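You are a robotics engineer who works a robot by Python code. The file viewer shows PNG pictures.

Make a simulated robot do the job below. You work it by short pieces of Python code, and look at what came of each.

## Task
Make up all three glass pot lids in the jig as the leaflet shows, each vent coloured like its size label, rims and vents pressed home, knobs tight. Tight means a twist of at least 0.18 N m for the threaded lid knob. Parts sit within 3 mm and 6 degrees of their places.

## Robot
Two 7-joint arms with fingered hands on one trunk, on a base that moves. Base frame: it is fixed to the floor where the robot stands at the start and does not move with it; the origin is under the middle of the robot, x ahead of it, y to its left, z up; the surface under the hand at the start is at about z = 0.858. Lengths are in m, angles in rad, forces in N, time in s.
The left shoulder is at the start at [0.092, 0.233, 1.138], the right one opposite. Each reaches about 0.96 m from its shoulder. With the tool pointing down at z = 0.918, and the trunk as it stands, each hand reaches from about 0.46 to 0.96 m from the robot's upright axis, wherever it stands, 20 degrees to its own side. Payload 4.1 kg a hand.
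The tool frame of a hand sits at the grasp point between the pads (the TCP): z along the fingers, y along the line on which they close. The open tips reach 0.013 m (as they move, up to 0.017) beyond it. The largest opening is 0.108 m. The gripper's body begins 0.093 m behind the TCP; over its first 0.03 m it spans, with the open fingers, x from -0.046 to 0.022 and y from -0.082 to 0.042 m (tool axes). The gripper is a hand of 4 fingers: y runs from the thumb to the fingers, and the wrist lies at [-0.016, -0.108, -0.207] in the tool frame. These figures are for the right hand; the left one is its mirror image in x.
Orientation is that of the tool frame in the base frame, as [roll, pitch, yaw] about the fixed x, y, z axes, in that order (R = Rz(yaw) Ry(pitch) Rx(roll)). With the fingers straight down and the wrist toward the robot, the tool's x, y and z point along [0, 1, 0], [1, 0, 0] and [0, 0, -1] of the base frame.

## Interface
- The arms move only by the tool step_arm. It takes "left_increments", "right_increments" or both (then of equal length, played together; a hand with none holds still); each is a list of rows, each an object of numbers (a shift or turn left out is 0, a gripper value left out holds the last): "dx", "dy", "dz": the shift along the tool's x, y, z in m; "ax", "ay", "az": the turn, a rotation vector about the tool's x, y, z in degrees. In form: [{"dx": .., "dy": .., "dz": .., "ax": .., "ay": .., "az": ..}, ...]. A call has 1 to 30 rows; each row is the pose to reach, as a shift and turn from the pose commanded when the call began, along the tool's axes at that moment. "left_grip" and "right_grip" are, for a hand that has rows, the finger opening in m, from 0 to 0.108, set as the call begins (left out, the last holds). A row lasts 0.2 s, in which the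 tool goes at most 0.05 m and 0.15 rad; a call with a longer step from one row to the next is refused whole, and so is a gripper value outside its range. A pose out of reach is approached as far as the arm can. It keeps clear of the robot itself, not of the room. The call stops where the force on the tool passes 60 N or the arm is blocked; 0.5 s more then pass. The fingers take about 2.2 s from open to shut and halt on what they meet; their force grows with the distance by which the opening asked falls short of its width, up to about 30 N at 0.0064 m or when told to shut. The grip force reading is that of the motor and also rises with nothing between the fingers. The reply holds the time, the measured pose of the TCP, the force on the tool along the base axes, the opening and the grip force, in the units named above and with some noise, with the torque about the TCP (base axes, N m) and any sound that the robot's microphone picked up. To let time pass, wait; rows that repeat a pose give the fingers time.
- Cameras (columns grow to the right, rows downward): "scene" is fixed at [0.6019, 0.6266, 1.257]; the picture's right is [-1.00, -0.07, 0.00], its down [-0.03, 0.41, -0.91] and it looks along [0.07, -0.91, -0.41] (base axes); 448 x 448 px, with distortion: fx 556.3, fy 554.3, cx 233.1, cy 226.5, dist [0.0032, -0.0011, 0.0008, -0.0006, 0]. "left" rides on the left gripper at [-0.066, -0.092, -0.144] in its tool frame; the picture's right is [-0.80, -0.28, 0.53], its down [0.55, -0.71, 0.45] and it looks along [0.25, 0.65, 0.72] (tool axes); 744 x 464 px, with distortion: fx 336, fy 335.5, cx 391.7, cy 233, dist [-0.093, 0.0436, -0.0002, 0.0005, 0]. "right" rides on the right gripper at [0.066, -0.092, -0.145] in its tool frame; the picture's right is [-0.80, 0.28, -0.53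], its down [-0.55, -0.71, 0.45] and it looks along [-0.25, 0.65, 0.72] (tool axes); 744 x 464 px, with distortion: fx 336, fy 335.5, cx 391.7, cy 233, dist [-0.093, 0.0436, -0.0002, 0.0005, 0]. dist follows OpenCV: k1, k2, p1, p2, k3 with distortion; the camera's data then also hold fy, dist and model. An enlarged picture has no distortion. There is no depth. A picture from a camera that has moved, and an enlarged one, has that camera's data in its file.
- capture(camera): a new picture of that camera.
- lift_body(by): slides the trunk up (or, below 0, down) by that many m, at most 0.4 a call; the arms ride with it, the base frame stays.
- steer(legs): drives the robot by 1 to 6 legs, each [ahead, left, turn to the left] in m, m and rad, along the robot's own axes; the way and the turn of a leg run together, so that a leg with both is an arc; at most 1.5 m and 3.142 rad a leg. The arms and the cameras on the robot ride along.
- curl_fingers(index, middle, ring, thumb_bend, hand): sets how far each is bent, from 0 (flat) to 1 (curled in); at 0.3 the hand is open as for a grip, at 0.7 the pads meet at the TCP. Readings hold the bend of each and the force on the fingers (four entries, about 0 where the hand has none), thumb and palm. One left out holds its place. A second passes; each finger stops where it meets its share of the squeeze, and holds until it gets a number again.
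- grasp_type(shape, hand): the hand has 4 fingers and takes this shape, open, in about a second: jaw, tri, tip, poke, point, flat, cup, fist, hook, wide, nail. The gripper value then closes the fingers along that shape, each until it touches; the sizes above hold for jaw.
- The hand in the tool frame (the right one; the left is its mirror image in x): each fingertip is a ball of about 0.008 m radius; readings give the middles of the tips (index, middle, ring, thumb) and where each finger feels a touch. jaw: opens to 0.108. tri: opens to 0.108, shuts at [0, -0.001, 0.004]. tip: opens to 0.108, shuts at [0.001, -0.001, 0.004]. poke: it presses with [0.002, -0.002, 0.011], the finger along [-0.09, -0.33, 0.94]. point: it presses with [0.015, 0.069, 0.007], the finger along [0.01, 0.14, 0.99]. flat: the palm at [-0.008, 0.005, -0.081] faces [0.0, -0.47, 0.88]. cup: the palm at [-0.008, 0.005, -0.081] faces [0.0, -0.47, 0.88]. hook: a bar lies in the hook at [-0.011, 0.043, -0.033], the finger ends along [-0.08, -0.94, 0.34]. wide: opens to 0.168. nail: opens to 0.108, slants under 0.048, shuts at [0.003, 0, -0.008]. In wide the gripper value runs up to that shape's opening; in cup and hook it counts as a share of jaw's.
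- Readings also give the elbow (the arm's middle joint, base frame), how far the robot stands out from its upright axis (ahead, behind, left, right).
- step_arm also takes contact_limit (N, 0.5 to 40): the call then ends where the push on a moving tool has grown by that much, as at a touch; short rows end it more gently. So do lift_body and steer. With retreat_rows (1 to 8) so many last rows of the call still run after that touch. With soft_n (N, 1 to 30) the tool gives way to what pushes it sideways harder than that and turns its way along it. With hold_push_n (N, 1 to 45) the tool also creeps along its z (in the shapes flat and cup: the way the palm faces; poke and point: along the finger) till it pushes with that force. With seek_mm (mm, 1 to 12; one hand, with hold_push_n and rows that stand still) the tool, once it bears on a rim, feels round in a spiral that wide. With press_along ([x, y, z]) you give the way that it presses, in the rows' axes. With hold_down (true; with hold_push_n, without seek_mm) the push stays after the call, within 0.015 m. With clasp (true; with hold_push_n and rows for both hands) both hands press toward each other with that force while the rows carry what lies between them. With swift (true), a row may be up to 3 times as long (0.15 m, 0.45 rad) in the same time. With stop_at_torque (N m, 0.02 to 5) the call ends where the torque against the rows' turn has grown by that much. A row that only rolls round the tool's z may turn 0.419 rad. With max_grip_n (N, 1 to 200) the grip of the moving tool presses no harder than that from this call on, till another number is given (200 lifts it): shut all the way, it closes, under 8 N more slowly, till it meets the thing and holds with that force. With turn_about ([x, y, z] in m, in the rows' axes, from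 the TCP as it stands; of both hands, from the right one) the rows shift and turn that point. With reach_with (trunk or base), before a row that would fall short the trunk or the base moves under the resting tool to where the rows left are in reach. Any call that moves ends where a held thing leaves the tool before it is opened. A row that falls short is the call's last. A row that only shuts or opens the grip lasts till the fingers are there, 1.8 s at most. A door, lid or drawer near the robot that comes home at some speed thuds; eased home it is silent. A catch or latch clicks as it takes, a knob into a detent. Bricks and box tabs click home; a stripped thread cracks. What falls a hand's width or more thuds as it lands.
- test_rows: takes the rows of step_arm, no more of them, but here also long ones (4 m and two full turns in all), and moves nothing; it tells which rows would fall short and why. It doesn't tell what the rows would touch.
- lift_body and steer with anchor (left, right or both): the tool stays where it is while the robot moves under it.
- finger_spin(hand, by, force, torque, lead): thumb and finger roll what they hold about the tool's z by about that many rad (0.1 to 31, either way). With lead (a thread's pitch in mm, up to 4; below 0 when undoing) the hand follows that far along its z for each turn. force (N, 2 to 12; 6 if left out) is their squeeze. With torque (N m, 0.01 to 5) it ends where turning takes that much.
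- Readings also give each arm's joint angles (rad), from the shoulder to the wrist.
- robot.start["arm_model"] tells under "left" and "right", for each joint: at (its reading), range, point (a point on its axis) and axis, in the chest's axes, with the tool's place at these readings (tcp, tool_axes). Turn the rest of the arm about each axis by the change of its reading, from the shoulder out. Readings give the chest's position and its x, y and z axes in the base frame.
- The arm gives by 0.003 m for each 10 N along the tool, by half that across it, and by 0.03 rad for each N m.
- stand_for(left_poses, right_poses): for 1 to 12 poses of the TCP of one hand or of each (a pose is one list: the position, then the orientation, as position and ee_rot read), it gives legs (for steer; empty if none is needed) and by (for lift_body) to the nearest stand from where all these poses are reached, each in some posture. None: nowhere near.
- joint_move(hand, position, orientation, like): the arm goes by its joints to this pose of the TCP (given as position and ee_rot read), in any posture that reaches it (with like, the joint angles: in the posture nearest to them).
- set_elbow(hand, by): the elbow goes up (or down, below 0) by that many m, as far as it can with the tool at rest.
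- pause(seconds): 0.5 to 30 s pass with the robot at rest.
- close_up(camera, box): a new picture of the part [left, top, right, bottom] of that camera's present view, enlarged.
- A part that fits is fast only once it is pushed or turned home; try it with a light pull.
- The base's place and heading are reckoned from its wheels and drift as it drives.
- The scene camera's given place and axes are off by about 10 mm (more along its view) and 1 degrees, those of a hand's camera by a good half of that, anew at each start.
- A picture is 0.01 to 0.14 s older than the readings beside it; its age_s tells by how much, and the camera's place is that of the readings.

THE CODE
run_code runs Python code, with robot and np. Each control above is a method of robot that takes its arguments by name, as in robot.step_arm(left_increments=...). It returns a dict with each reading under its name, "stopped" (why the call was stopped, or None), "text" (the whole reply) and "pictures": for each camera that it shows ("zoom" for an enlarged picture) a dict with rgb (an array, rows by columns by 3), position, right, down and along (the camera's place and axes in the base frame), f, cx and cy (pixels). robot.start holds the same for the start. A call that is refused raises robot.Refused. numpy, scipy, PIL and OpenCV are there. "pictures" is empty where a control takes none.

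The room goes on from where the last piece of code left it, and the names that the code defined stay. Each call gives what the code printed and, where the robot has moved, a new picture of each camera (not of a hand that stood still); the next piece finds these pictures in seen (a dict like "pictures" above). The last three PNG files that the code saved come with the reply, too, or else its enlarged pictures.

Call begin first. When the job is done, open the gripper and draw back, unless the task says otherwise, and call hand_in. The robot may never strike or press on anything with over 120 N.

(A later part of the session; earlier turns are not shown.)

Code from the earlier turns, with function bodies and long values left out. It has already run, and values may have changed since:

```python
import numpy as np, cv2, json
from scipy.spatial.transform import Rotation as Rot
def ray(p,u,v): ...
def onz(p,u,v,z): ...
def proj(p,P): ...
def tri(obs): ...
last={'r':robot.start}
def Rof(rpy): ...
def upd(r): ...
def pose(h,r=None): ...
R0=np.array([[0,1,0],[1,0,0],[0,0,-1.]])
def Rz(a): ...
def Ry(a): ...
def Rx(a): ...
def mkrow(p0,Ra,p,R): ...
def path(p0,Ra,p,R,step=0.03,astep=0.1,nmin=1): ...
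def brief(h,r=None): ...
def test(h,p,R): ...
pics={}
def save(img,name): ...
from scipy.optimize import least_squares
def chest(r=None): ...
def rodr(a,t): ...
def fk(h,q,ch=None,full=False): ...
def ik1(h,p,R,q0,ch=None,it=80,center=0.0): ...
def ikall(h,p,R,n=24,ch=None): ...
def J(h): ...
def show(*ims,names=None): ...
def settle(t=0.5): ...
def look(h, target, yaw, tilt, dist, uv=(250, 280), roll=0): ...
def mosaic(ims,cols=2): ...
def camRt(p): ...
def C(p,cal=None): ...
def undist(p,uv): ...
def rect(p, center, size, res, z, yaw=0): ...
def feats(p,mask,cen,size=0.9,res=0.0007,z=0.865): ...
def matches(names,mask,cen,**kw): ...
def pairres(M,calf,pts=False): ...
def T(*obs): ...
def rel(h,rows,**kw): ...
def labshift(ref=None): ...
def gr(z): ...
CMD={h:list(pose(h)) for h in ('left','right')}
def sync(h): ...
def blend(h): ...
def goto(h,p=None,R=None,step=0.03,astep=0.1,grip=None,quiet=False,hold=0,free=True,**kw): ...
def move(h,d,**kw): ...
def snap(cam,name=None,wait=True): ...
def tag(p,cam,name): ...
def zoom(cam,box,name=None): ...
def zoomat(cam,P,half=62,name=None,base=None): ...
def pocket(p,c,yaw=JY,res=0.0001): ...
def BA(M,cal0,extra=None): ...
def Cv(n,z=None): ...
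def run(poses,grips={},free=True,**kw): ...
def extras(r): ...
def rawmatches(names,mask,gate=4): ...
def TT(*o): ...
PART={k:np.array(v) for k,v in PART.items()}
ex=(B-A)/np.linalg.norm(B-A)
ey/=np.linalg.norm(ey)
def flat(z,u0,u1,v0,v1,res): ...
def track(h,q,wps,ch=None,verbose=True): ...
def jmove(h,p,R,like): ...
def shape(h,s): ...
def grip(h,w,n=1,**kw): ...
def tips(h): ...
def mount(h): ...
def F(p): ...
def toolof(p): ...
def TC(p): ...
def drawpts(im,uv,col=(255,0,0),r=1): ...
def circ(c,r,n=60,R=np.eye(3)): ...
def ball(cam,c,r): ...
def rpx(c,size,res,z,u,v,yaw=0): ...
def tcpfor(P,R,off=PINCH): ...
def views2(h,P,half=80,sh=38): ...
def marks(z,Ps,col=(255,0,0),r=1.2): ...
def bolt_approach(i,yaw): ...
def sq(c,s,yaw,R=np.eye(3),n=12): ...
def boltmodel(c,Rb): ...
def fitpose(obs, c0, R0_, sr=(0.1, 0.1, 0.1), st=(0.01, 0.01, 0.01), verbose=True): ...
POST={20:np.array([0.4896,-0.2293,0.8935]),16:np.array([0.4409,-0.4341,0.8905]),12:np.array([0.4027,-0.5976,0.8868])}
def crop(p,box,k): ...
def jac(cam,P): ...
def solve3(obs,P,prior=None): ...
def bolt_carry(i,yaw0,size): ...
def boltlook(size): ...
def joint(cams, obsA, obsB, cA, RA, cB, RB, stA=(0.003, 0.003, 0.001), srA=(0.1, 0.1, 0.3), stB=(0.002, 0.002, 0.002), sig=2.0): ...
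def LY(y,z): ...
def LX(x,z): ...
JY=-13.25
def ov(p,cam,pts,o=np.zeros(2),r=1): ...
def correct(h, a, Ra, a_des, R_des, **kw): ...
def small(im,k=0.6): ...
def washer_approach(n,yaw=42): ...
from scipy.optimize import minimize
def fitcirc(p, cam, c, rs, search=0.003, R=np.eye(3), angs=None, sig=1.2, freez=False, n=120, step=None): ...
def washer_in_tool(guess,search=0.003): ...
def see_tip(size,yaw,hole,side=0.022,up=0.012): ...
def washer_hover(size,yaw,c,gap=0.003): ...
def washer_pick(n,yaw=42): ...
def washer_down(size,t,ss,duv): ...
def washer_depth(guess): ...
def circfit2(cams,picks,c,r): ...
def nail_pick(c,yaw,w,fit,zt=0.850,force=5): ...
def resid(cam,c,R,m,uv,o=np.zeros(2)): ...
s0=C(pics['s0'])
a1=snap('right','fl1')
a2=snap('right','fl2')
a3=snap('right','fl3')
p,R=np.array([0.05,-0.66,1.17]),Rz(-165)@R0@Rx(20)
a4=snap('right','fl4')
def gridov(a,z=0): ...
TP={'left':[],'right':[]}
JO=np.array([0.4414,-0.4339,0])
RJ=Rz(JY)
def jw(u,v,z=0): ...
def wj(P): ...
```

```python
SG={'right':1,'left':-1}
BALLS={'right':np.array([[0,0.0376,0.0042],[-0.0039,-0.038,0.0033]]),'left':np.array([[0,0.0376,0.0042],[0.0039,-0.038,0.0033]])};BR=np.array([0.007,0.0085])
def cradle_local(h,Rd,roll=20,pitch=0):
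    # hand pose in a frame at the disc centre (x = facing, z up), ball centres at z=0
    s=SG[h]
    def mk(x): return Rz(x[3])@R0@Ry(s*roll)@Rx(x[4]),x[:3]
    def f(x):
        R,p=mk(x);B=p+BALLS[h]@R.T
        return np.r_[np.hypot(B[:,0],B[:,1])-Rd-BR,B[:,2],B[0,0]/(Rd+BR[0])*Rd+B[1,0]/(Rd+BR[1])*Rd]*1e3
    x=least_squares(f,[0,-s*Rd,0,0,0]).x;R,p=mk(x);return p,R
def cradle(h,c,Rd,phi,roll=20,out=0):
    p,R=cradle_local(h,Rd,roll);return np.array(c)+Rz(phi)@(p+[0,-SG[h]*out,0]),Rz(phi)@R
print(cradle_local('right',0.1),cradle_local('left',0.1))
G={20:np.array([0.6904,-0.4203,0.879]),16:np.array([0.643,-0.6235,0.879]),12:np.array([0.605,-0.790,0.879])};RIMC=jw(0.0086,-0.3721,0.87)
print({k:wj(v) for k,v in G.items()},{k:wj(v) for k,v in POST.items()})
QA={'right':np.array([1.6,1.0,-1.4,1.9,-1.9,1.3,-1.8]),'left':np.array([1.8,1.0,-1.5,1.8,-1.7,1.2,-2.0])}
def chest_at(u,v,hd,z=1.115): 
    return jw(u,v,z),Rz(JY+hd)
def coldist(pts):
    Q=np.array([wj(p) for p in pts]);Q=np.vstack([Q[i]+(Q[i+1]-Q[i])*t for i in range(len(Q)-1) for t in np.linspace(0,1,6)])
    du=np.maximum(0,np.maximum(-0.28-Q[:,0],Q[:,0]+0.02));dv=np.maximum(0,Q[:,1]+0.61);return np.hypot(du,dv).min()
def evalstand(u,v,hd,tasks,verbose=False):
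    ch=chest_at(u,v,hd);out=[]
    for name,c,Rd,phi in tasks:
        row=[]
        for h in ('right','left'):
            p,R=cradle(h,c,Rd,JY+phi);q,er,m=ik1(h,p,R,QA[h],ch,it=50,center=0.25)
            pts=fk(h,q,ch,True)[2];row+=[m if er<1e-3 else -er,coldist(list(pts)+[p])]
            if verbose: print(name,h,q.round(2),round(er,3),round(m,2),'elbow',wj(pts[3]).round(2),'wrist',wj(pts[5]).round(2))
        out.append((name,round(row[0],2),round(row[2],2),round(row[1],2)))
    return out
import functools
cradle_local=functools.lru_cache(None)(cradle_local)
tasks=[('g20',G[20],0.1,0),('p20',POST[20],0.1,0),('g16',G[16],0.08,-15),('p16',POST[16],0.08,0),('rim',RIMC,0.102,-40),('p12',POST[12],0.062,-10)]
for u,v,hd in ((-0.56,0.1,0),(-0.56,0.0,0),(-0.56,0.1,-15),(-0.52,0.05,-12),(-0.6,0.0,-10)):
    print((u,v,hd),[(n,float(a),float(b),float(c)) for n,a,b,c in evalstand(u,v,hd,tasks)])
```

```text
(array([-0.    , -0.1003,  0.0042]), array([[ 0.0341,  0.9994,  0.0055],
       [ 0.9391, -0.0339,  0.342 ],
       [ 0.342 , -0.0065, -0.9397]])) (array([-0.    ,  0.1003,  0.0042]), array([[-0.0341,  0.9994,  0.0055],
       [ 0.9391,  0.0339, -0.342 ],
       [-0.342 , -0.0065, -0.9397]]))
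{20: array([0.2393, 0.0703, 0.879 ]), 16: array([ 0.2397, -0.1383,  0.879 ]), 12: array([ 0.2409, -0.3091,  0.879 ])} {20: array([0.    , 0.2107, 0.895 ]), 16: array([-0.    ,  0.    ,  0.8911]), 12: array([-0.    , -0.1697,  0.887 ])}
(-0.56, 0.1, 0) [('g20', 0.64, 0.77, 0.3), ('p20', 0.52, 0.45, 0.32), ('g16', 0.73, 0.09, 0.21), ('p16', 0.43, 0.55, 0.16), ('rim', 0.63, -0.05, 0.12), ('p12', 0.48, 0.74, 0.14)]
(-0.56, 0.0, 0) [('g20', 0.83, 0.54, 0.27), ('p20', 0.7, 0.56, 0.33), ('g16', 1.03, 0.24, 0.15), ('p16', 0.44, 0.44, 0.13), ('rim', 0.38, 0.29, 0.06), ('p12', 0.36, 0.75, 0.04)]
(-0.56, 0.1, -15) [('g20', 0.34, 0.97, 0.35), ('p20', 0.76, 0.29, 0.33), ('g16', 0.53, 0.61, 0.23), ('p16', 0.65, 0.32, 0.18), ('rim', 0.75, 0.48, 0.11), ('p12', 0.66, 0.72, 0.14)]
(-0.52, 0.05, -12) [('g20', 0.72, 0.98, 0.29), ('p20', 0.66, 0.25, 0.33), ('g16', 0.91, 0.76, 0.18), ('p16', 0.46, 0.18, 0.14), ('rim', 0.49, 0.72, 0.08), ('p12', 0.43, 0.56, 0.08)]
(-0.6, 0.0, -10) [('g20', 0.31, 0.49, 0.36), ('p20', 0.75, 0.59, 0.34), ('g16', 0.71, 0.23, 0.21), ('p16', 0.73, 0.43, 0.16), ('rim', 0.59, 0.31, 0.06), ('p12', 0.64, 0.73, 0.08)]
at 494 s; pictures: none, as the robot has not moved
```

```python
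p,R=np.array([0.55,0.28,1.13]),Rz(5)@R0
q,er,m=ik1('left',p,R,QA['left'],center=0.25);print(q,er,m)
jmove('left',p,R,q)
goto('right',[0.60,-0.15,1.10],Rz(5)@R0);print(last['r']['right_elbow'],last['r']['stands out'],last['r']['robot x, y, heading'])
tg=jw(-0.56,0.11);print(tg)
def drive(legs,**kw):
    r=upd(robot.steer(legs=legs,**kw));extras(r);settle();r=last['r']
    for h in CMD: sync(h)
    print('base',r['robot x, y, heading'],'elbows',r['right_elbow'],r['left_elbow']);return r
drive([[float(tg[0]),float(tg[1]),0]],contact_limit=10)
drive([[0,0,float(np.radians(-29))]],contact_limit=10)
brief('right');brief('left')
```

```text
[ 1.8829  1.5113 -1.3791  1.9118 -1.5817  1.3705 -2.2166] 2.4746046244175273e-16 0.6014563897174001
left t 500.0 pos [0.549, 0.2797, 1.1304] rpy [-179.7    0.1   95. ] F [-0.2, -0.3, -0.1] T [0.03, -0.03, 0.04] w 0.0597 gf 0.2 ff [0.1, 0.0, 0.0, 0.0, 0.1, 0.1] stop None
[ 1.836  1.52  -1.306  1.92  -1.581  1.401 -2.218]
right t 501.4 pos [0.5994, -0.1511, 1.0996] rpy [180.   -0.1  94.9] F [-0.3, 0.1, -0.5] T [-0.01, -0.01, -0.02] w 0.0607 gf 0.0 ff [0.0, 0.0, 0.0, 0.1, 0.0, 0.0] stop None
[0.3802, -0.4711, 1.2058] [0.658, 0.289, 0.629, 0.55] [-0.002, -0.0006, -0.0]
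[-0.0785 -0.1985  0.    ]
base [-0.0821, -0.1952, -0.002] elbows [0.2966, -0.6693, 1.2054] [0.164, 0.3563, 1.2814]
base [-0.078, -0.1936, -0.513] elbows [0.0158, -0.7947, 1.2034] [0.4005, 0.1623, 1.2797]
right t 511.8 pos [0.3667, -0.621, 1.0991] rpy [179.9   0.   65.4] F [-0.26, 0.08, 0.0] T [0.05, -0.02, -0.02] w 0.0607 gf 0.0 ff [0.0, 0.0, 0.1, 0.0, 0.0, 0.0] stop None
left t 511.8 pos [0.5355, -0.2226, 1.1311] rpy [-179.8    0.2   65.6] F [0.03, -0.04, 0.05] T [0.02, 0.04, -0.02] w 0.0597 gf 0.0 ff [0.0, 0.0, 0.1, 0.1, 0.0, 0.0] stop None
at 512 s; pictures: scene, right, left
```

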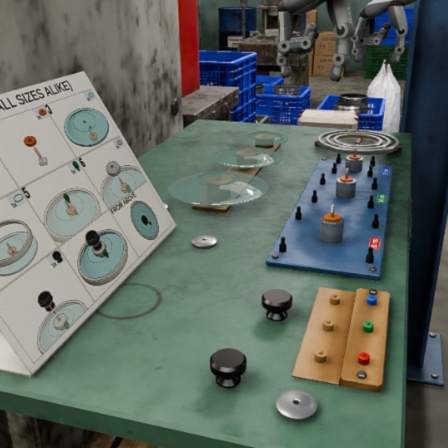

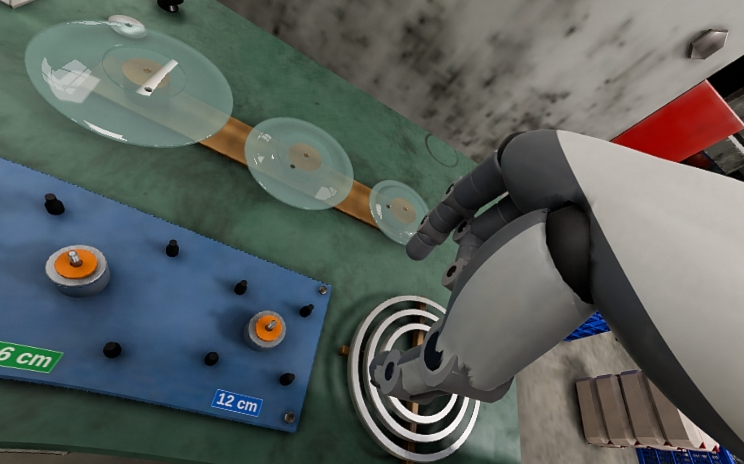

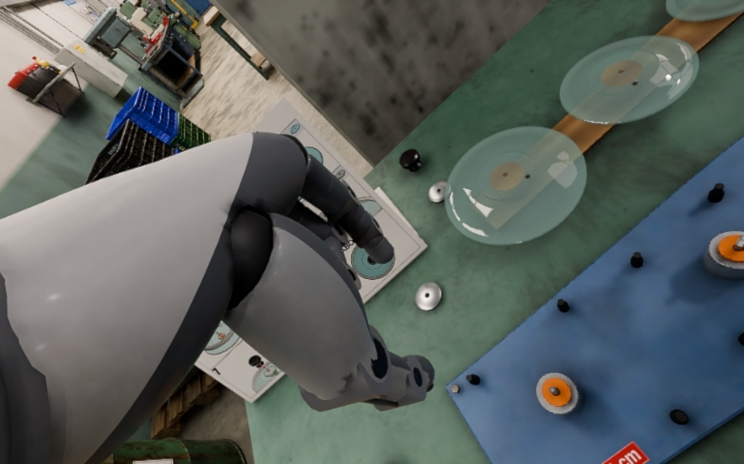

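```python
def find_washer(h,size,base=None,search=0.012):
    b=base or snap(h);c=POST[size]+[0,0,0.004]
    z=zoomat(h,c,70,base=b);cam=F(z)
    # start from the orange blob
    hsv=cv2.cvtColor(z['rgb'],cv2.COLOR_RGB2HSV);m=(hsv[...,0]>5)&(hsv[...,0]<22)&(hsv[...,1]>140)&(hsv[...,2]>70)
    ys,xs=np.nonzero(m);g=onz(cam,xs.mean(),ys.mean(),c[2]-0.001)+[0,0,0.001]
    c2,sc=fitcirc(z,cam,g,[(0.0127,0)],0.002);return c2,sc,z
res={'right':{},'left':{}}
for h,size,yaw,tl,uv in (('right',12,-35,5,(270,300)),('right',16,-25,5,(270,300)),('right',20,-15,5,(270,300))):
    if size==16: goto('left',[0.56,0.05,1.10],Rz(-20)@R0,quiet=True)
    p,R=look(h,POST[size],yaw,tl,0.27,uv);goto(h,p,R,quiet=True);c,sc,z=find_washer(h,size);res[h][size]=c;print(h,size,c,(c-POST[size])*1000,round(sc,2))
goto('right',[0.40,-0.60,1.05],Rz(-30)@R0,quiet=True)
for h,size,yaw,tl,uv in (('left',20,-15,5,(520,300)),('left',16,-25,5,(520,300))):
    p,R=look(h,POST[size],yaw,tl,0.27,uv);goto(h,p,R,quiet=True);c,sc,z=find_washer(h,size);res[h][size]=c;print(h,size,c,(c-POST[size])*1000,round(sc,2))
print(J('left'),J('right'),last['r']['right_elbow'])
```

```text
right 12 [ 0.3978 -0.6009  0.891 ] [-4.7007 -1.8894  4.    ] 1.16
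right 16 [ 0.4379 -0.4356  0.8951] [-3.4452 -1.7012  4.    ] 1.04
right 20 [ 0.4886 -0.2318  0.899 ] [-1.1427 -2.9555  4.    ] 1.11
left 20 [ 0.489 -0.23   0.899] [-0.7198 -1.2109  4.    ] 1.04
left 16 [ 0.4386 -0.4348  0.8951] [-2.7997 -0.9267  4.    ] 1.04
[ 1.754  1.014 -1.393  1.911 -1.798  1.395 -1.751] [ 1.506  0.967 -0.937  1.801 -1.955  1.613 -2.04 ] [0.0572, -0.7804, 1.1878]
at 530 s; pictures: scene, right, left, 912_zoom.png, 917_zoom.png, 921_zoom.png
```

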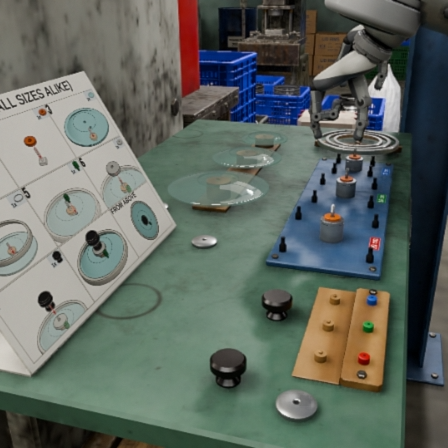

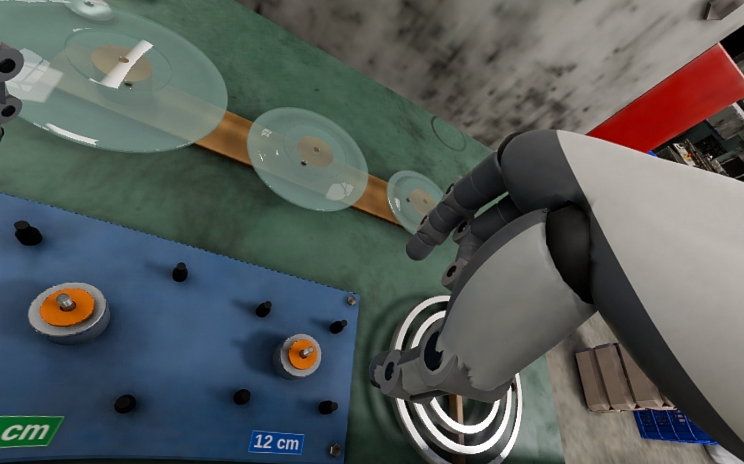

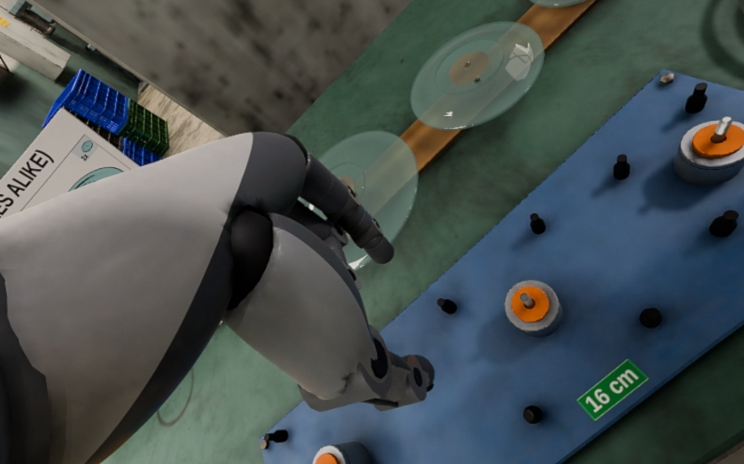

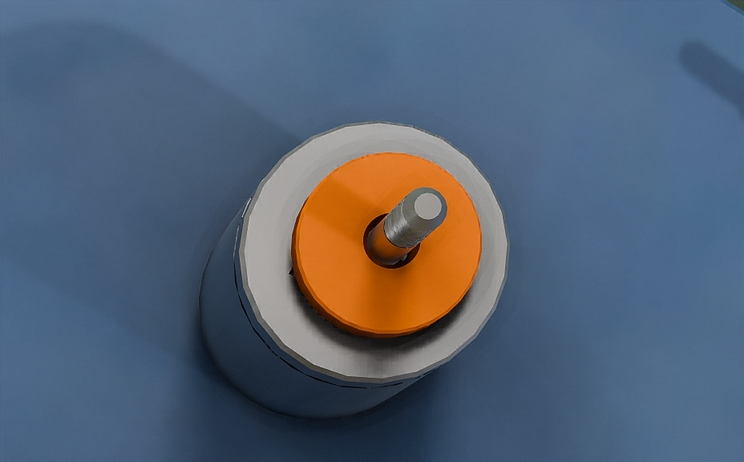

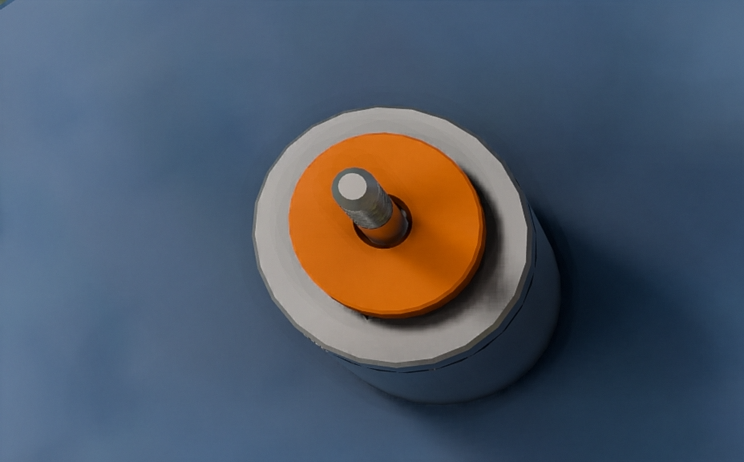

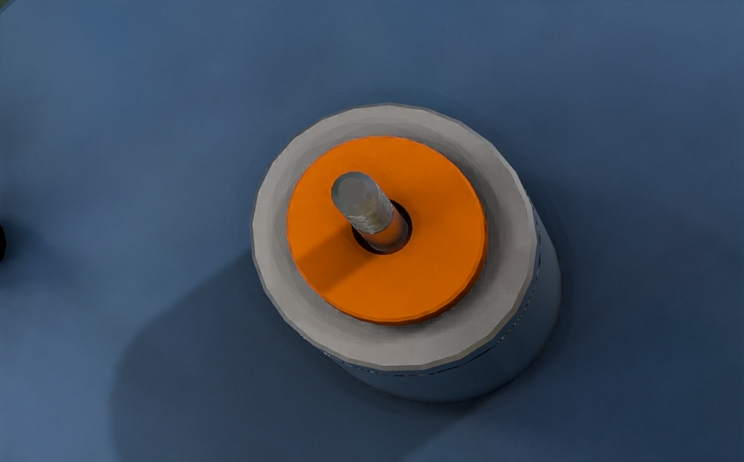

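```python
def apply_drift(pairs):
    global JO,RJ,JY,RIMC,WT
    A=np.array([a[:2] for a,b in pairs]);B=np.array([b[:2] for a,b in pairs]);a0,b0=A.mean(0),B.mean(0);A=A-a0;B=B-b0
    th=np.degrees(np.arctan2((A[:,0]*B[:,1]-A[:,1]*B[:,0]).sum(),(A*B).sum()));Rr=Rz(th);tt=np.r_[b0,0]-Rr@np.r_[a0,0];print('drift',th,tt)
    for D in (POST,G,PART):
        for k in D: D[k]=Rr@D[k]+tt
    JO=Rr@JO+tt;JY+=th;RJ=Rz(JY);RIMC=Rr@RIMC+tt;WT=(Rr@WT[0],Rr@WT[1]+tt)
WT=(np.eye(3),np.zeros(3))
apply_drift([(POST[s_].copy(),c) for h in res for s_,c in res[h].items()])
_F=F
def F(p):
    q=_F(p)
    if p['cam']=='scene':
        q['position']=WT[0]@q['position']+WT[1]
        for k in ('right','down','along'): q[k]=WT[0]@q[k]
    return q
def zoomat(cam,P,half=62,name=None,base=None):
    base=base or snap(cam,wait=False)
    u,v=proj(F(base),P);W,H=(448,448) if cam=='scene' else (744,464)
    hw=half;hh=half*H/W
    u=min(max(u,hw),W-hw);v=min(max(v,hh),H-hh)
    return zoom(cam,[u-hw,v-hh,u+hw,v+hh],name)
def goto2(T,step=0.03,astep=0.1,grips={},hold=0,quiet=False,free=True,**kw):
    n=max(len(path(*CMD[h],*T[h],step,astep)) for h in T)
    P={h:path(*CMD[h],np.array(T[h][0]),T[h][1],9,9,nmin=n) for h in T}
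    for h in P: P[h]+=[P[h][-1]]*hold
    for k in range(0,n+hold,30):
        r=run({h:P[h][k:k+30] for h in P},grips,free=free,**kw)
        if r['stopped'] or 'out of reach' in r['text']: break
    if not quiet:
        for h in T: brief(h)
    return r
HH=('right','left')
def both(c,Rd,phi,out=0,roll=20): return {h:cradle(h,c,Rd,phi,roll,out) for h in HH}
goto('left',[0.60,-0.22,1.04],Rz(-20)@R0,quiet=True)
goto2(both(G[20]+[-0.02,0,0.14],0.1,JY-5,out=0.02));print(J('left'),J('right'))
A={h:snap(h) for h in HH}
Z={h:zoomat(h,G[20],200,base=A[h]) for h in HH};Z['scene']=zoomat('scene',G[20],62)
show(mosaic([marks(Z[h],circ(G[20],0.1,60),r=0.9) for h in Z]))
```

```text
drift -0.57255106345822 [0.0013 0.0028 0.    ]
right t 535.3 pos [0.6286, -0.5388, 1.0219] rpy [-179.6  -19.8   69. ] F [0.2, 0.2, 0.1] T [0.0, 0.02, -0.01] w 0.0606 gf 0.1 ff [0.1, 0.0, 0.0, 0.0, 0.0, 0.0] stop None
left t 535.3 pos [0.7072, -0.3108, 1.0204] rpy [-179.6   19.9   73.3] F [0.1, -0.5, 0.1] T [0.0, 0.03, -0.04] w 0.0597 gf 0.1 ff [0.0, 0.0, 0.0, 0.0, 0.1, 0.1] stop None
[ 1.511  1.276 -1.333  1.41  -1.569  0.929 -2.283] [ 1.496  0.506 -0.885  0.976 -1.902  1.162 -2.449]
at 536 s; pictures: scene, right, left, show0.png
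```

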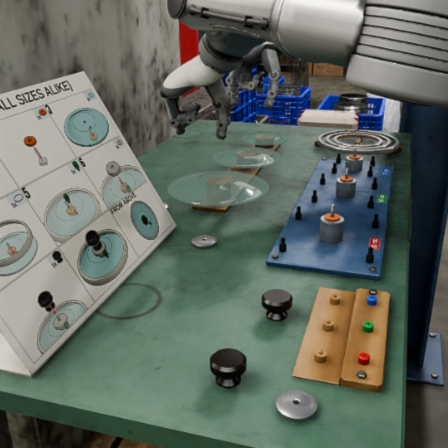

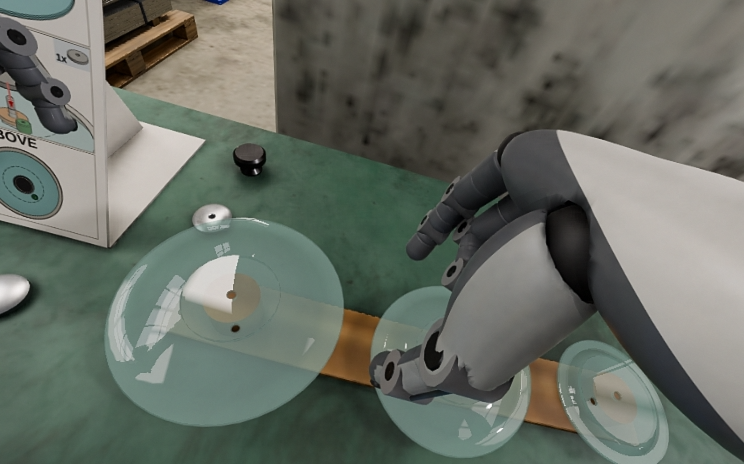

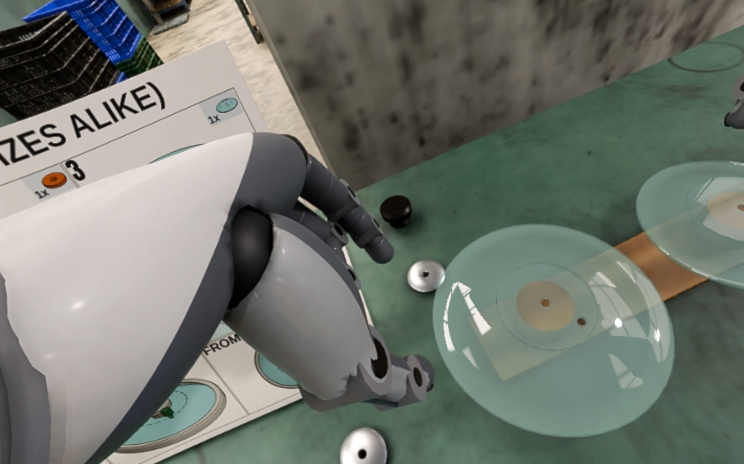

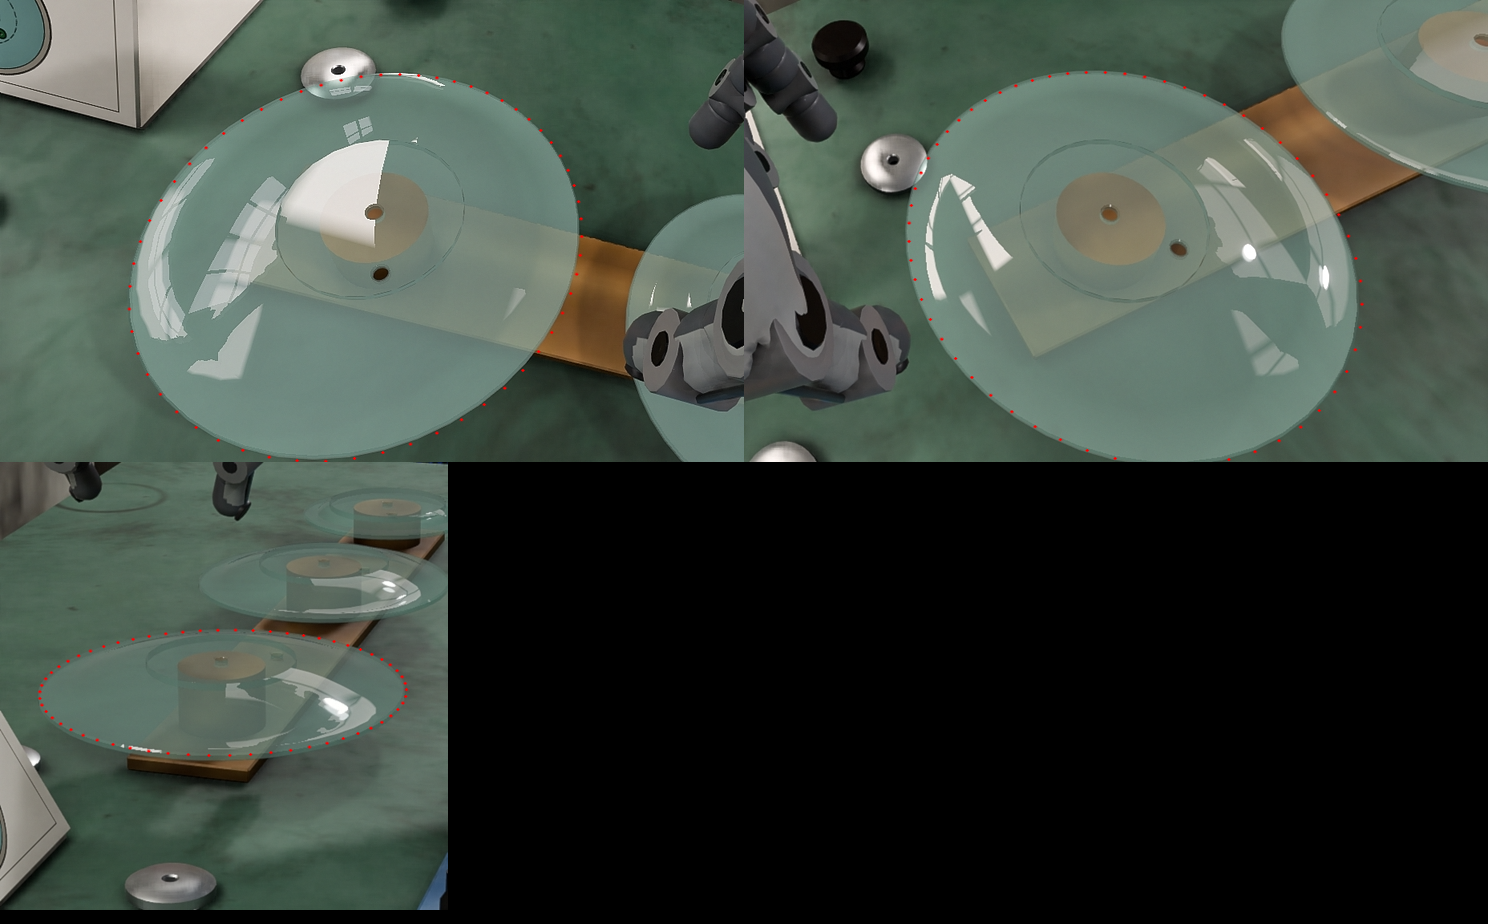

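```python
def edgefit(p,cam,c,segs,search=0.003,free='xyd',sig=1.0,R=np.eye(3),mask=None):
    # segs: [(radius, dz, angles in degrees)]; free: x,y, d (along the ray), t (tilt)
    img=cv2.GaussianBlur(np.sqrt(p['rgb'].astype(np.float32)),(0,0),sig)
    gx=cv2.Sobel(img,cv2.CV_32F,1,0)/8;gy=cv2.Sobel(img,cv2.CV_32F,0,1)/8
    P0=np.vstack([np.c_[r*np.cos(np.radians(a)),r*np.sin(np.radians(a)),0*a+dz] for r,dz,a in segs]);T0=np.vstack([np.c_[-np.sin(np.radians(a)),np.cos(np.radians(a)),0*a] for r,dz,a in segs])
    c=np.array(c,float);uv=proj(cam,c+P0@R.T);H,W=img.shape[:2];ok=(uv[:,0]>12)&(uv[:,0]<W-12)&(uv[:,1]>12)&(uv[:,1]<H-12)&(((c+P0@R.T-cam['position'])@cam['along'])>0.02)
    P0,T0=P0[ok],T0[ok]
    t=proj(cam,c+(P0+T0*1e-4)@R.T)-proj(cam,c+P0@R.T);t/=np.linalg.norm(t,axis=1)[:,None];N=np.c_[t[:,1],-t[:,0]].astype(np.float32)
    d=c-cam['position'];d/=np.linalg.norm(d)
    def un(v):
        cc=c+[v[0]*1e-3,v[1]*1e-3,0];RR=R;k=2
        if 'd' in free: cc=cc+d*v[k]*2e-3;k+=1
        if 't' in free: RR=Rot.from_rotvec([v[k]*0.02,v[k+1]*0.02,0]).as_matrix()@R
        return cc,RR
    def score(v):
        cc,RR=un(v);uv=proj(cam,cc+P0@RR.T).astype(np.float32)
        g=np.linalg.norm(cv2.remap(gx,uv[:,:1],uv[:,1:],cv2.INTER_LINEAR)[:,0]*N[:,:1]+cv2.remap(gy,uv[:,:1],uv[:,1:],cv2.INTER_LINEAR)[:,0]*N[:,1:],axis=1)
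        return np.sqrt(np.minimum(g,1.5)+1e-4).mean()
    nd=2+('d' in free)+2*('t' in free);Gd=np.linspace(-search,search,17)*1e3
    cand=sorted(((score([x,y,dd,0,0][:nd] if 'd' in free else [x,y,0,0][:nd]),x,y,dd) for x in Gd for y in Gd for dd in ((-3,-2,-1,0,1,2,3) if 'd' in free else (0,))),reverse=True)[:4]
    best=None
    for _,x,y,dd in cand:
        x0=np.array(([x,y,dd,0,0] if 'd' in free else [x,y,0,0])[:nd],float)
        s=minimize(lambda v:-score(v),x0,method='Nelder-Mead',options=dict(initial_simplex=np.vstack([x0,x0+np.eye(nd)*0.3]),xatol=0.01,fatol=1e-6))
        if best is None or s.fun<best.fun: best=s
    cc,RR=un(best.x);return cc,RR,-best.fun
def silh(cam,c,Rd,th):
    a=np.arange(0,360,2.);U=np.c_[np.cos(np.radians(a)),np.sin(np.radians(a))]
    near=((cam['position'][:2]-c[:2]-U*Rd)*U).sum(1)>0
    return [(Rd,th/2,a[~near]),(Rd,-th/2,a[near])]
GE={}
for h in ('right','left','scene'):
    cam=F(Z[h]);c,_,sc=edgefit(Z[h],cam,G[20]-[0,0,0.002],silh(cam,G[20],0.1,0.003),free='xyd' if h!='scene' else 'xy');GE[h]=c;print(h,c,round(sc,3))
print('hole',tri([(F(Z['right']),374,212),(F(Z['left']),365,212)]))
LA=WT[0]@np.array([0.8538,0.1301,0.852])+WT[1];LB=WT[0]@np.array([0.7602,-0.2846,0.852])+WT[1];lex=WT[0]@ex;ley=WT[0]@ey;ln=np.cross(lex,ley)
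print('leaflet corner',onz(F(A['right']),108,247,0.852),LB)
HP=np.array([[0,0.046,0.010],[0.011,0.053,-0.04],[-0.011,0.053,-0.04],[0.02,0.042,-0.09],[-0.04,0.046,-0.03],[-0.04,0.03,-0.025],[-0.046,0.042,-0.09],[-0.051,-0.03,-0.12],[-0.04,-0.01,-0.025]])
def leafdist(h,p,R,pts=HP):
    W=p+(pts*[SG[h],1,1])@R.T;a=np.clip((W-LA)@lex,0,np.linalg.norm(LB-LA));b=np.clip((W-LA)@ley,0,0.31)
    return np.linalg.norm(W-(LA+a[:,None]*lex+b[:,None]*ley),axis=1).min()
for phi in (-15,-8,0,8,15,22):
    print(phi,[round(leafdist('left',*cradle('left',G[20]+[0,0,-0.005],0.1,JY+phi,roll,out)),3) for roll in (20,12) for out in (0,0.01)])
```

```text
right [ 0.6893 -0.4231  0.8761] 1.037
left [ 0.6889 -0.4235  0.8781] 1.015
scene [ 0.6884 -0.4264  0.877 ] 0.685
hole (array([ 0.6888, -0.4234,  0.8958]), [0.0005, 0.0005])
leaflet corner [ 0.7549 -0.2822  0.852 ] [ 0.7586 -0.2894  0.852 ]
-15 [np.float64(0.003), np.float64(0.001), np.float64(0.011), np.float64(0.008)]
-8 [np.float64(0.008), np.float64(0.005), np.float64(0.009), np.float64(0.003)]
0 [np.float64(0.012), np.float64(0.012), np.float64(0.016), np.float64(0.016)]
8 [np.float64(0.031), np.float64(0.032), np.float64(0.034), np.float64(0.035)]
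15 [np.float64(0.047), np.float64(0.041), np.float64(0.047), np.float64(0.04)]
22 [np.float64(0.053), np.float64(0.049), np.float64(0.053), np.float64(0.049)]
at 536 s; pictures: none, as the robot has not moved
```

```python
G[20]=np.array([0.6890,-0.4233,0.877])
phi=JY+12
goto2(both(G[20]+[0,0,0.05],0.1,phi,out=0.006),quiet=True)
goto2(both(G[20]+[0,0,0.012],0.1,phi,out=0.006),step=0.01,quiet=True)
goto2(both(G[20]+[0,0,-0.004],0.1,phi,out=0.006),step=0.004,contact_limit=2.5)
A={h:snap(h) for h in HH};s=zoomat('scene',G[20],62)
def ballgap(h,c,Rd,p=None):
    P,R=toolof(p) if p else CMD[h];B=P+tips(h)[[0,3]]@R.T
    return np.c_[np.hypot(*(B-c)[:,:2].T)-Rd-BR,(B-c)[:,2]]*1000
for h in HH:
    cam=F(A[h]);c,_,sc=edgefit(A[h],cam,G[20],silh(cam,G[20],0.1,0.003),free='xyd');print(h,c,round(sc,2),ballgap(h,c,0.1,A[h]).round(1).tolist())
show(crop(s,(0,60,448,360),2))
```

```text
! ['right hand out of reach, approached as far as the arm can: row 4 (row 4: joint 7 at its end (1 is at the shoulder); short by 0.025 m and 0.07 rad)']
  ! ['right hand out of reach, approached as far as the arm can: row 1 (row 1: joint 7 at its end (1 is at the shoulder); short by 0.004 m and 0.0 rad)']
  ! ['right hand out of reach, approached as far as the arm can: row 3 (row 3: joint 7 at its end (1 is at the shoulder); short by 0.003 m and 0.017 rad)']
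right t 540.0 pos [0.6723, -0.532, 0.9368] rpy [-179.5  -20.1   82.5] F [-0.5, 0.5, 0.3] T [-0.02, -0.01, 0.02] w 0.0606 gf 0.1 ff [0.0, 0.0, 0.0, 0.0, 0.1, 0.0] stop None
left t 540.0 pos [0.6939, -0.3175, 0.9162] rpy [-179.6   20.2   90.2] F [-0.2, 0.5, 0.7] T [0.04, -0.04, 0.0] w 0.0597 gf 0.0 ff [0.0, 0.0, 0.0, 0.1, 0.0, 0.0] stop None
right [ 0.6893 -0.4228  0.8754] 1.03 [[7.0, 56.8], [12.1, 56.2]]
left [ 0.6892 -0.4225  0.8777] 1.02 [[4.9, 34.8], [4.7, 33.9]]
at 541 s; pictures: scene, right, left, show0.png
```

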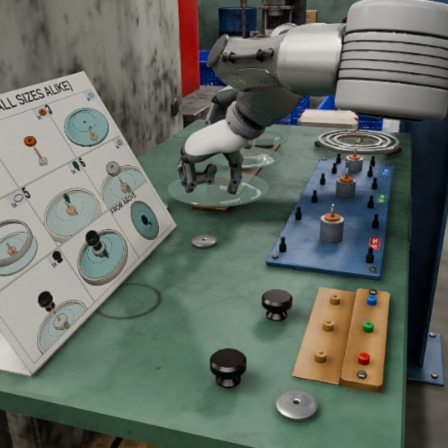

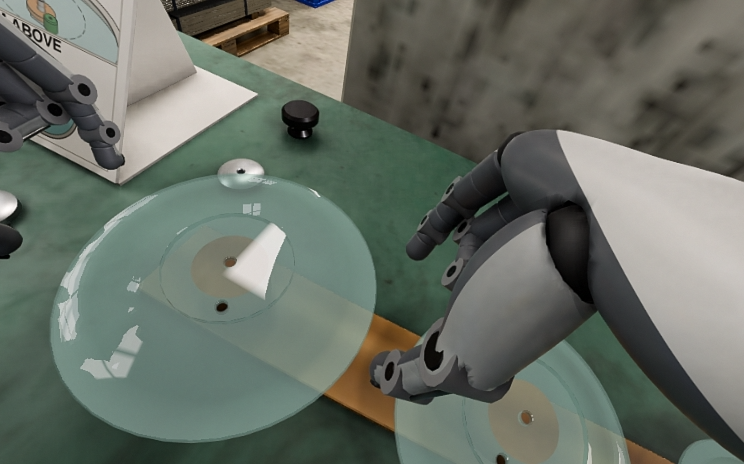

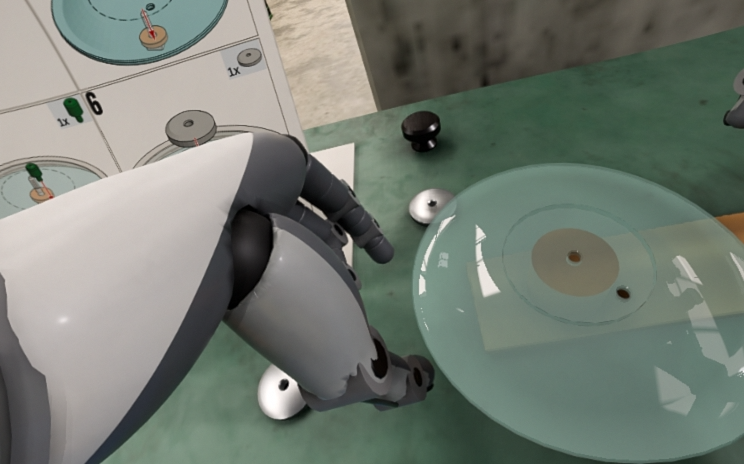

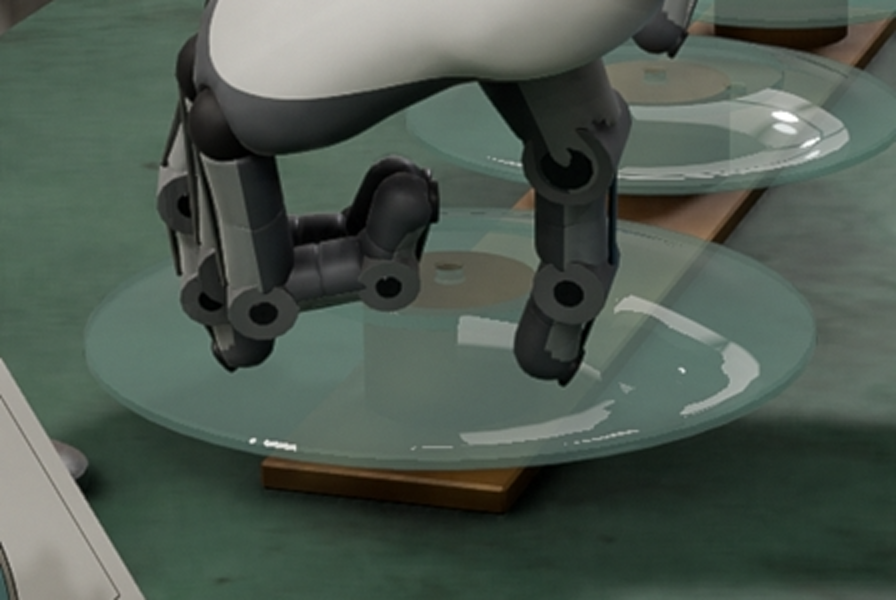

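```python
print(J('right'),J('left'),last['r']['right_elbow'],last['r']['chest position'])
def taskposes(h):
    L=[(G[20]+[0,0,-0.004],0.1,10),(G[20]+[0,0,0.06],0.1,10),(POST[20]+[0,0,0.04],0.1,0),(POST[20]+[0,0,-0.015],0.1,0),(G[16]+[0,0,0.06],0.08,-15),(G[16],0.08,-15),(POST[16]+[0,0,0.04],0.08,0),(POST[16]+[0,0,-0.01],0.08,0),(RIMC+[0,0,0.05],0.102,-40),(RIMC,0.102,-40),(POST[12],0.062,-10)]
    return [cradle(h,c,Rd,JY+ph) for c,Rd,ph in L]
print('right A');track('right',J('right'),taskposes('right'));
o=ikall('right',*taskposes('right')[0],12);print([(round(m,2),q.round(2)) for m,q,e_ in o])
print('right B');track('right',np.array([1.4,1.1,-1.3,1.6,1.5,-0.7,0.3]),taskposes('right'));
print('left A');track('left',J('left'),taskposes('left'));
```

```text
[ 1.497  0.347 -1.082  0.571 -1.497  0.944 -2.995] [ 1.478  1.216 -1.45   1.581 -1.969  0.941 -1.627] [0.2169, -0.6285, 1.1045] [-0.0755, -0.197, 1.0992]
right A
[ 0.682 -0.523  0.877] [ 1.44  0.24 -1.05  0.4  -1.47  0.88 -3.  ] err 0.049 marg 0.0 elbow [ 0.24 -0.59  1.07]
[ 0.682 -0.523  0.941] [ 1.52  0.27 -1.05  0.43 -1.47  0.96 -3.  ] err 0.0322 marg 0.0 elbow [ 0.24 -0.6   1.1 ]
[ 0.465 -0.328  0.939] [ 1.79  0.57 -1.49  1.77 -1.97  0.95 -1.47] err 0.0 marg 0.74 elbow [ 0.19 -0.66  1.23]
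[ 0.465 -0.328  0.884] [ 1.72  0.53 -1.54  1.77 -2.09  0.92 -1.4 ] err 0.0 marg 0.74 elbow [ 0.2  -0.66  1.2 ]
[ 0.6   -0.696  0.943] [ 1.51  0.74 -1.37  0.92 -1.51  0.82 -2.5 ] err 0.0 marg 0.5 elbow [ 0.13 -0.74  1.14]
[ 0.6   -0.696  0.883] [ 1.43  0.71 -1.37  0.91 -1.56  0.75 -2.5 ] err 0.0 marg 0.51 elbow [ 0.14 -0.73  1.11]
[ 0.419 -0.512  0.935] [ 1.59  1.02 -1.45  1.87 -1.84  0.81 -1.9 ] err 0.0 marg 0.65 elbow [ 0.05 -0.78  1.2 ]
[ 0.419 -0.512  0.885] [ 1.51  0.98 -1.47  1.87 -1.96  0.77 -1.84] err 0.0 marg 0.65 elbow [ 0.06 -0.78  1.17]
[ 0.275 -0.859  0.924] [ 1.26  1.6  -1.34  1.75 -1.79  0.77 -1.95] err 0.0 marg 0.76 elbow [-0.18 -0.81  1.19]
[ 0.275 -0.859  0.874] [ 1.17  1.56 -1.33  1.74 -1.9   0.71 -1.88] err 0.0 marg 0.77 elbow [-0.17 -0.82  1.17]
[ 0.374 -0.653  0.891] [ 1.32  1.26 -1.33  1.85 -1.85  0.76 -2.06] err 0.0 marg 0.67 elbow [-0.05 -0.82  1.15]
[(np.float64(0.7), array([ 1.41,  0.3 , -1.11,  0.91,  1.35, -0.88,  0.56])), (np.float64(0.11), array([ 1.61, -0.29,  1.38,  0.49, -0.61, -1.13, -0.26])), (np.float64(0.08), array([ 1.68, -0.32,  2.04,  0.86,  2.24,  1.12,  2.38]))]
right B
[ 0.682 -0.523  0.877] [ 1.42  0.3  -1.13  0.92  1.36 -0.87  0.56] err 0.0 marg 0.7 elbow [ 0.22 -0.62  1.07]
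[ 0.682 -0.523  0.941] [ 1.49  0.33 -1.07  0.94  1.37 -0.97  0.58] err 0.0 marg 0.73 elbow [ 0.23 -0.62  1.1 ]
[ 0.465 -0.328  0.939] [ 1.41  0.51 -1.26  2.11  0.81 -1.34  1.81] err 0.0 marg 0.41 elbow [ 0.18 -0.68  1.08]
[ 0.465 -0.328  0.884] [ 1.32  0.48 -1.33  2.08  0.68 -1.3   1.81] err 0.0 marg 0.43 elbow [ 0.18 -0.68  1.04]
[ 0.6   -0.696  0.943] [ 1.36  0.73 -1.15  1.34  1.14 -0.99  1.12] err 0.0 marg 1.02 elbow [ 0.12 -0.74  1.1 ]
[ 0.6   -0.696  0.883] [ 1.27  0.69 -1.15  1.33  1.06 -0.92  1.13] err 0.0 marg 1.08 elbow [ 0.12 -0.74  1.06]
[ 0.419 -0.512  0.935] [ 1.21  0.94 -1.12  2.22  0.93 -1.16  1.49] err 0.0 marg 0.29 elbow [ 0.04 -0.79  1.08]
[ 0.419 -0.512  0.885] [ 1.12  0.91 -1.16  2.2   0.8  -1.12  1.49] err 0.0 marg 0.31 elbow [ 0.04 -0.79  1.04]
[ 0.275 -0.859  0.924] [ 0.79  1.55 -0.88  2.11  0.95 -0.96  1.58] err 0.0 marg 0.41 elbow [-0.2  -0.82  1.13]
[ 0.275 -0.859  0.874] [ 0.68  1.48 -0.88  2.08  0.83 -0.92  1.61] err 0.0 marg 0.43 elbow [-0.2  -0.82  1.1 ]
[ 0.374 -0.653  0.891] [ 0.92  1.16 -0.96  2.2   0.9  -1.06  1.37] err 0.0 marg 0.32 elbow [-0.07 -0.82  1.05]
left A
[ 0.696 -0.323  0.877] [ 1.43  1.17 -1.47  1.53 -2.01  0.87 -1.64] err 0.0 marg 0.86 elbow [0.48 0.07 1.16]
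[ 0.696 -0.323  0.941] [ 1.51  1.21 -1.45  1.53 -1.9   0.95 -1.72] err 0.0 marg 0.96 elbow [0.48 0.07 1.19]
[ 0.513 -0.133  0.939] [ 1.22  1.89 -1.27  2.25 -1.84  0.76 -1.83] err 0.0 marg 0.27 elbow [0.32 0.27 1.22]
[ 0.513 -0.133  0.884] [ 1.05  1.82 -1.22  2.26 -2.05  0.71 -1.69] err 0.0 marg 0.26 elbow [0.34 0.27 1.21]
[ 0.676 -0.558  0.943] [ 1.54  0.66 -1.37  0.91 -1.6   0.84 -2.37] err 0.0 marg 0.63 elbow [ 0.49 -0.13  1.15]
[ 0.676 -0.558  0.883] [ 1.48  0.63 -1.42  0.9  -1.62  0.75 -2.35] err 0.0 marg 0.65 elbow [ 0.49 -0.13  1.12]
[ 0.457 -0.359  0.935] [ 1.64  1.16 -1.46  2.19 -2.09  1.2  -1.17] err 0.0 marg 0.32 elbow [0.48 0.05 1.22]
[ 0.457 -0.359  0.885] [ 1.54  1.11 -1.47  2.2  -2.23  1.2  -1.11] err 0.0 marg 0.31 elbow [0.49 0.04 1.19]
[ 0.441 -0.738  0.924] [ 1.63  0.26 -1.39  0.84 -1.52  0.8  -2.5 ] err 0.0 marg 0.5 elbow [ 0.42 -0.27  1.13]
[ 0.441 -0.738  0.874] [ 1.57  0.23 -1.41  0.82 -1.56  0.74 -2.5 ] err 0.0 marg 0.5 elbow [ 0.42 -0.27  1.1 ]
[ 0.421 -0.547  0.891] [ 1.76  0.65 -1.62  1.76 -2.1   1.03 -1.16] err 0.0 marg 0.75 elbow [ 0.47 -0.15  1.22]
at 541 s; pictures: none, as the robot has not moved
```

```python
goto2({h:(CMD[h][0]+[-0.05,0,0.09],CMD[h][1]) for h in HH},quiet=True)
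goto2({'left':([0.56,0.02,1.10],Rz(-15)@R0),'right':([0.52,-0.55,1.13],Rz(-28)@R0@Ry(12))})
p,R=np.array([0.54,-0.55,1.13]),Rz(-25)@R0@Ry(15)
q,er,m=ik1('right',p,R,[1.4,0.8,-1.1,1.8,1.2,-1.2,1.2],center=0.25);print(q,er,m,fk('right',q,None,True)[2][3])
jmove('right',p,R,q);print(last['r']['right_elbow'])
def test2(T,step=0.05):
    n=min(30,max(len(path(*CMD[h],np.array(T[h][0]),T[h][1],step,0.15)) for h in T))
    a={h+'_increments':[mkrow(*CMD[h],*q) for q in path(*CMD[h],np.array(T[h][0]),T[h][1],9,9,nmin=n)] for h in T}
    t=robot.test_rows(**a)['text'];return '\n'.join(l for l in t.split('\n') if 'fingertips' not in l)
def testseq(Ts):
    cur={h:tuple(CMD[h]) for h in Ts[0]};rows={h:[] for h in cur}
    for T in Ts:
        n=max(len(path(*cur[h],np.array(T[h][0]),T[h][1],0.08,0.3)) for h in T)
        for h in T: rows[h]+=[mkrow(*CMD[h],*q) for q in path(*cur[h],np.array(T[h][0]),T[h][1],9,9,nmin=n)];cur[h]=(np.array(T[h][0]),T[h][1])
    t=robot.test_rows(**{h+'_increments':rows[h] for h in rows})['text'];return len(rows[h]),'\n'.join(l for l in t.split('\n') if 'fingertips' not in l)
phi=JY+11
print(testseq([both(G[20]+[0,0,0.1],0.1,phi,0.006),both(G[20]+[0,0,-0.004],0.1,phi,0.006),both(G[20]+[0,0,0.055],0.1,phi),both(POST[20]+[0,0,0.04],0.1,JY+5),both(POST[20]+[0,0,-0.016],0.1,JY+5)]))
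```

```text
left t 546.0 pos [0.5583, 0.0204, 1.102] rpy [179.9  -0.2  75.1] F [0.9, -0.5, 1.1] T [0.0, 0.01, -0.01] w 0.0597 gf 0.1 ff [0.0, 0.1, 0.0, 0.1, 0.0, 0.0] stop None
right t 546.0 pos [0.5191, -0.5484, 1.1294] rpy [-180.   -11.9   61.9] F [0.1, -0.2, 0.6] T [0.0, 0.0, 0.03] w 0.0606 gf 0.0 ff [0.1, 0.0, 0.0, 0.1, 0.1, 0.0] stop None
[ 1.7782  0.8175 -1.2642  1.6675  1.3782 -1.2134  1.3298] 2.83330464436748e-16 0.7937123443505907 [ 0.114 -0.72   1.251]
right t 551.3 pos [0.5396, -0.5499, 1.1305] rpy [180.  -15.1  65.2] F [-0.8, 0.1, -0.3] T [-0.01, -0.02, 0.0] w 0.0606 gf 0.1 ff [0.1, 0.0, 0.0, 0.0, 0.0, 0.0] stop None
[ 1.758  0.813 -1.223  1.681  1.358 -1.246  1.33 ]
[0.1132, -0.7225, 1.2426]
(13, 'every row is in reach')
at 551 s; pictures: scene, right, left
```

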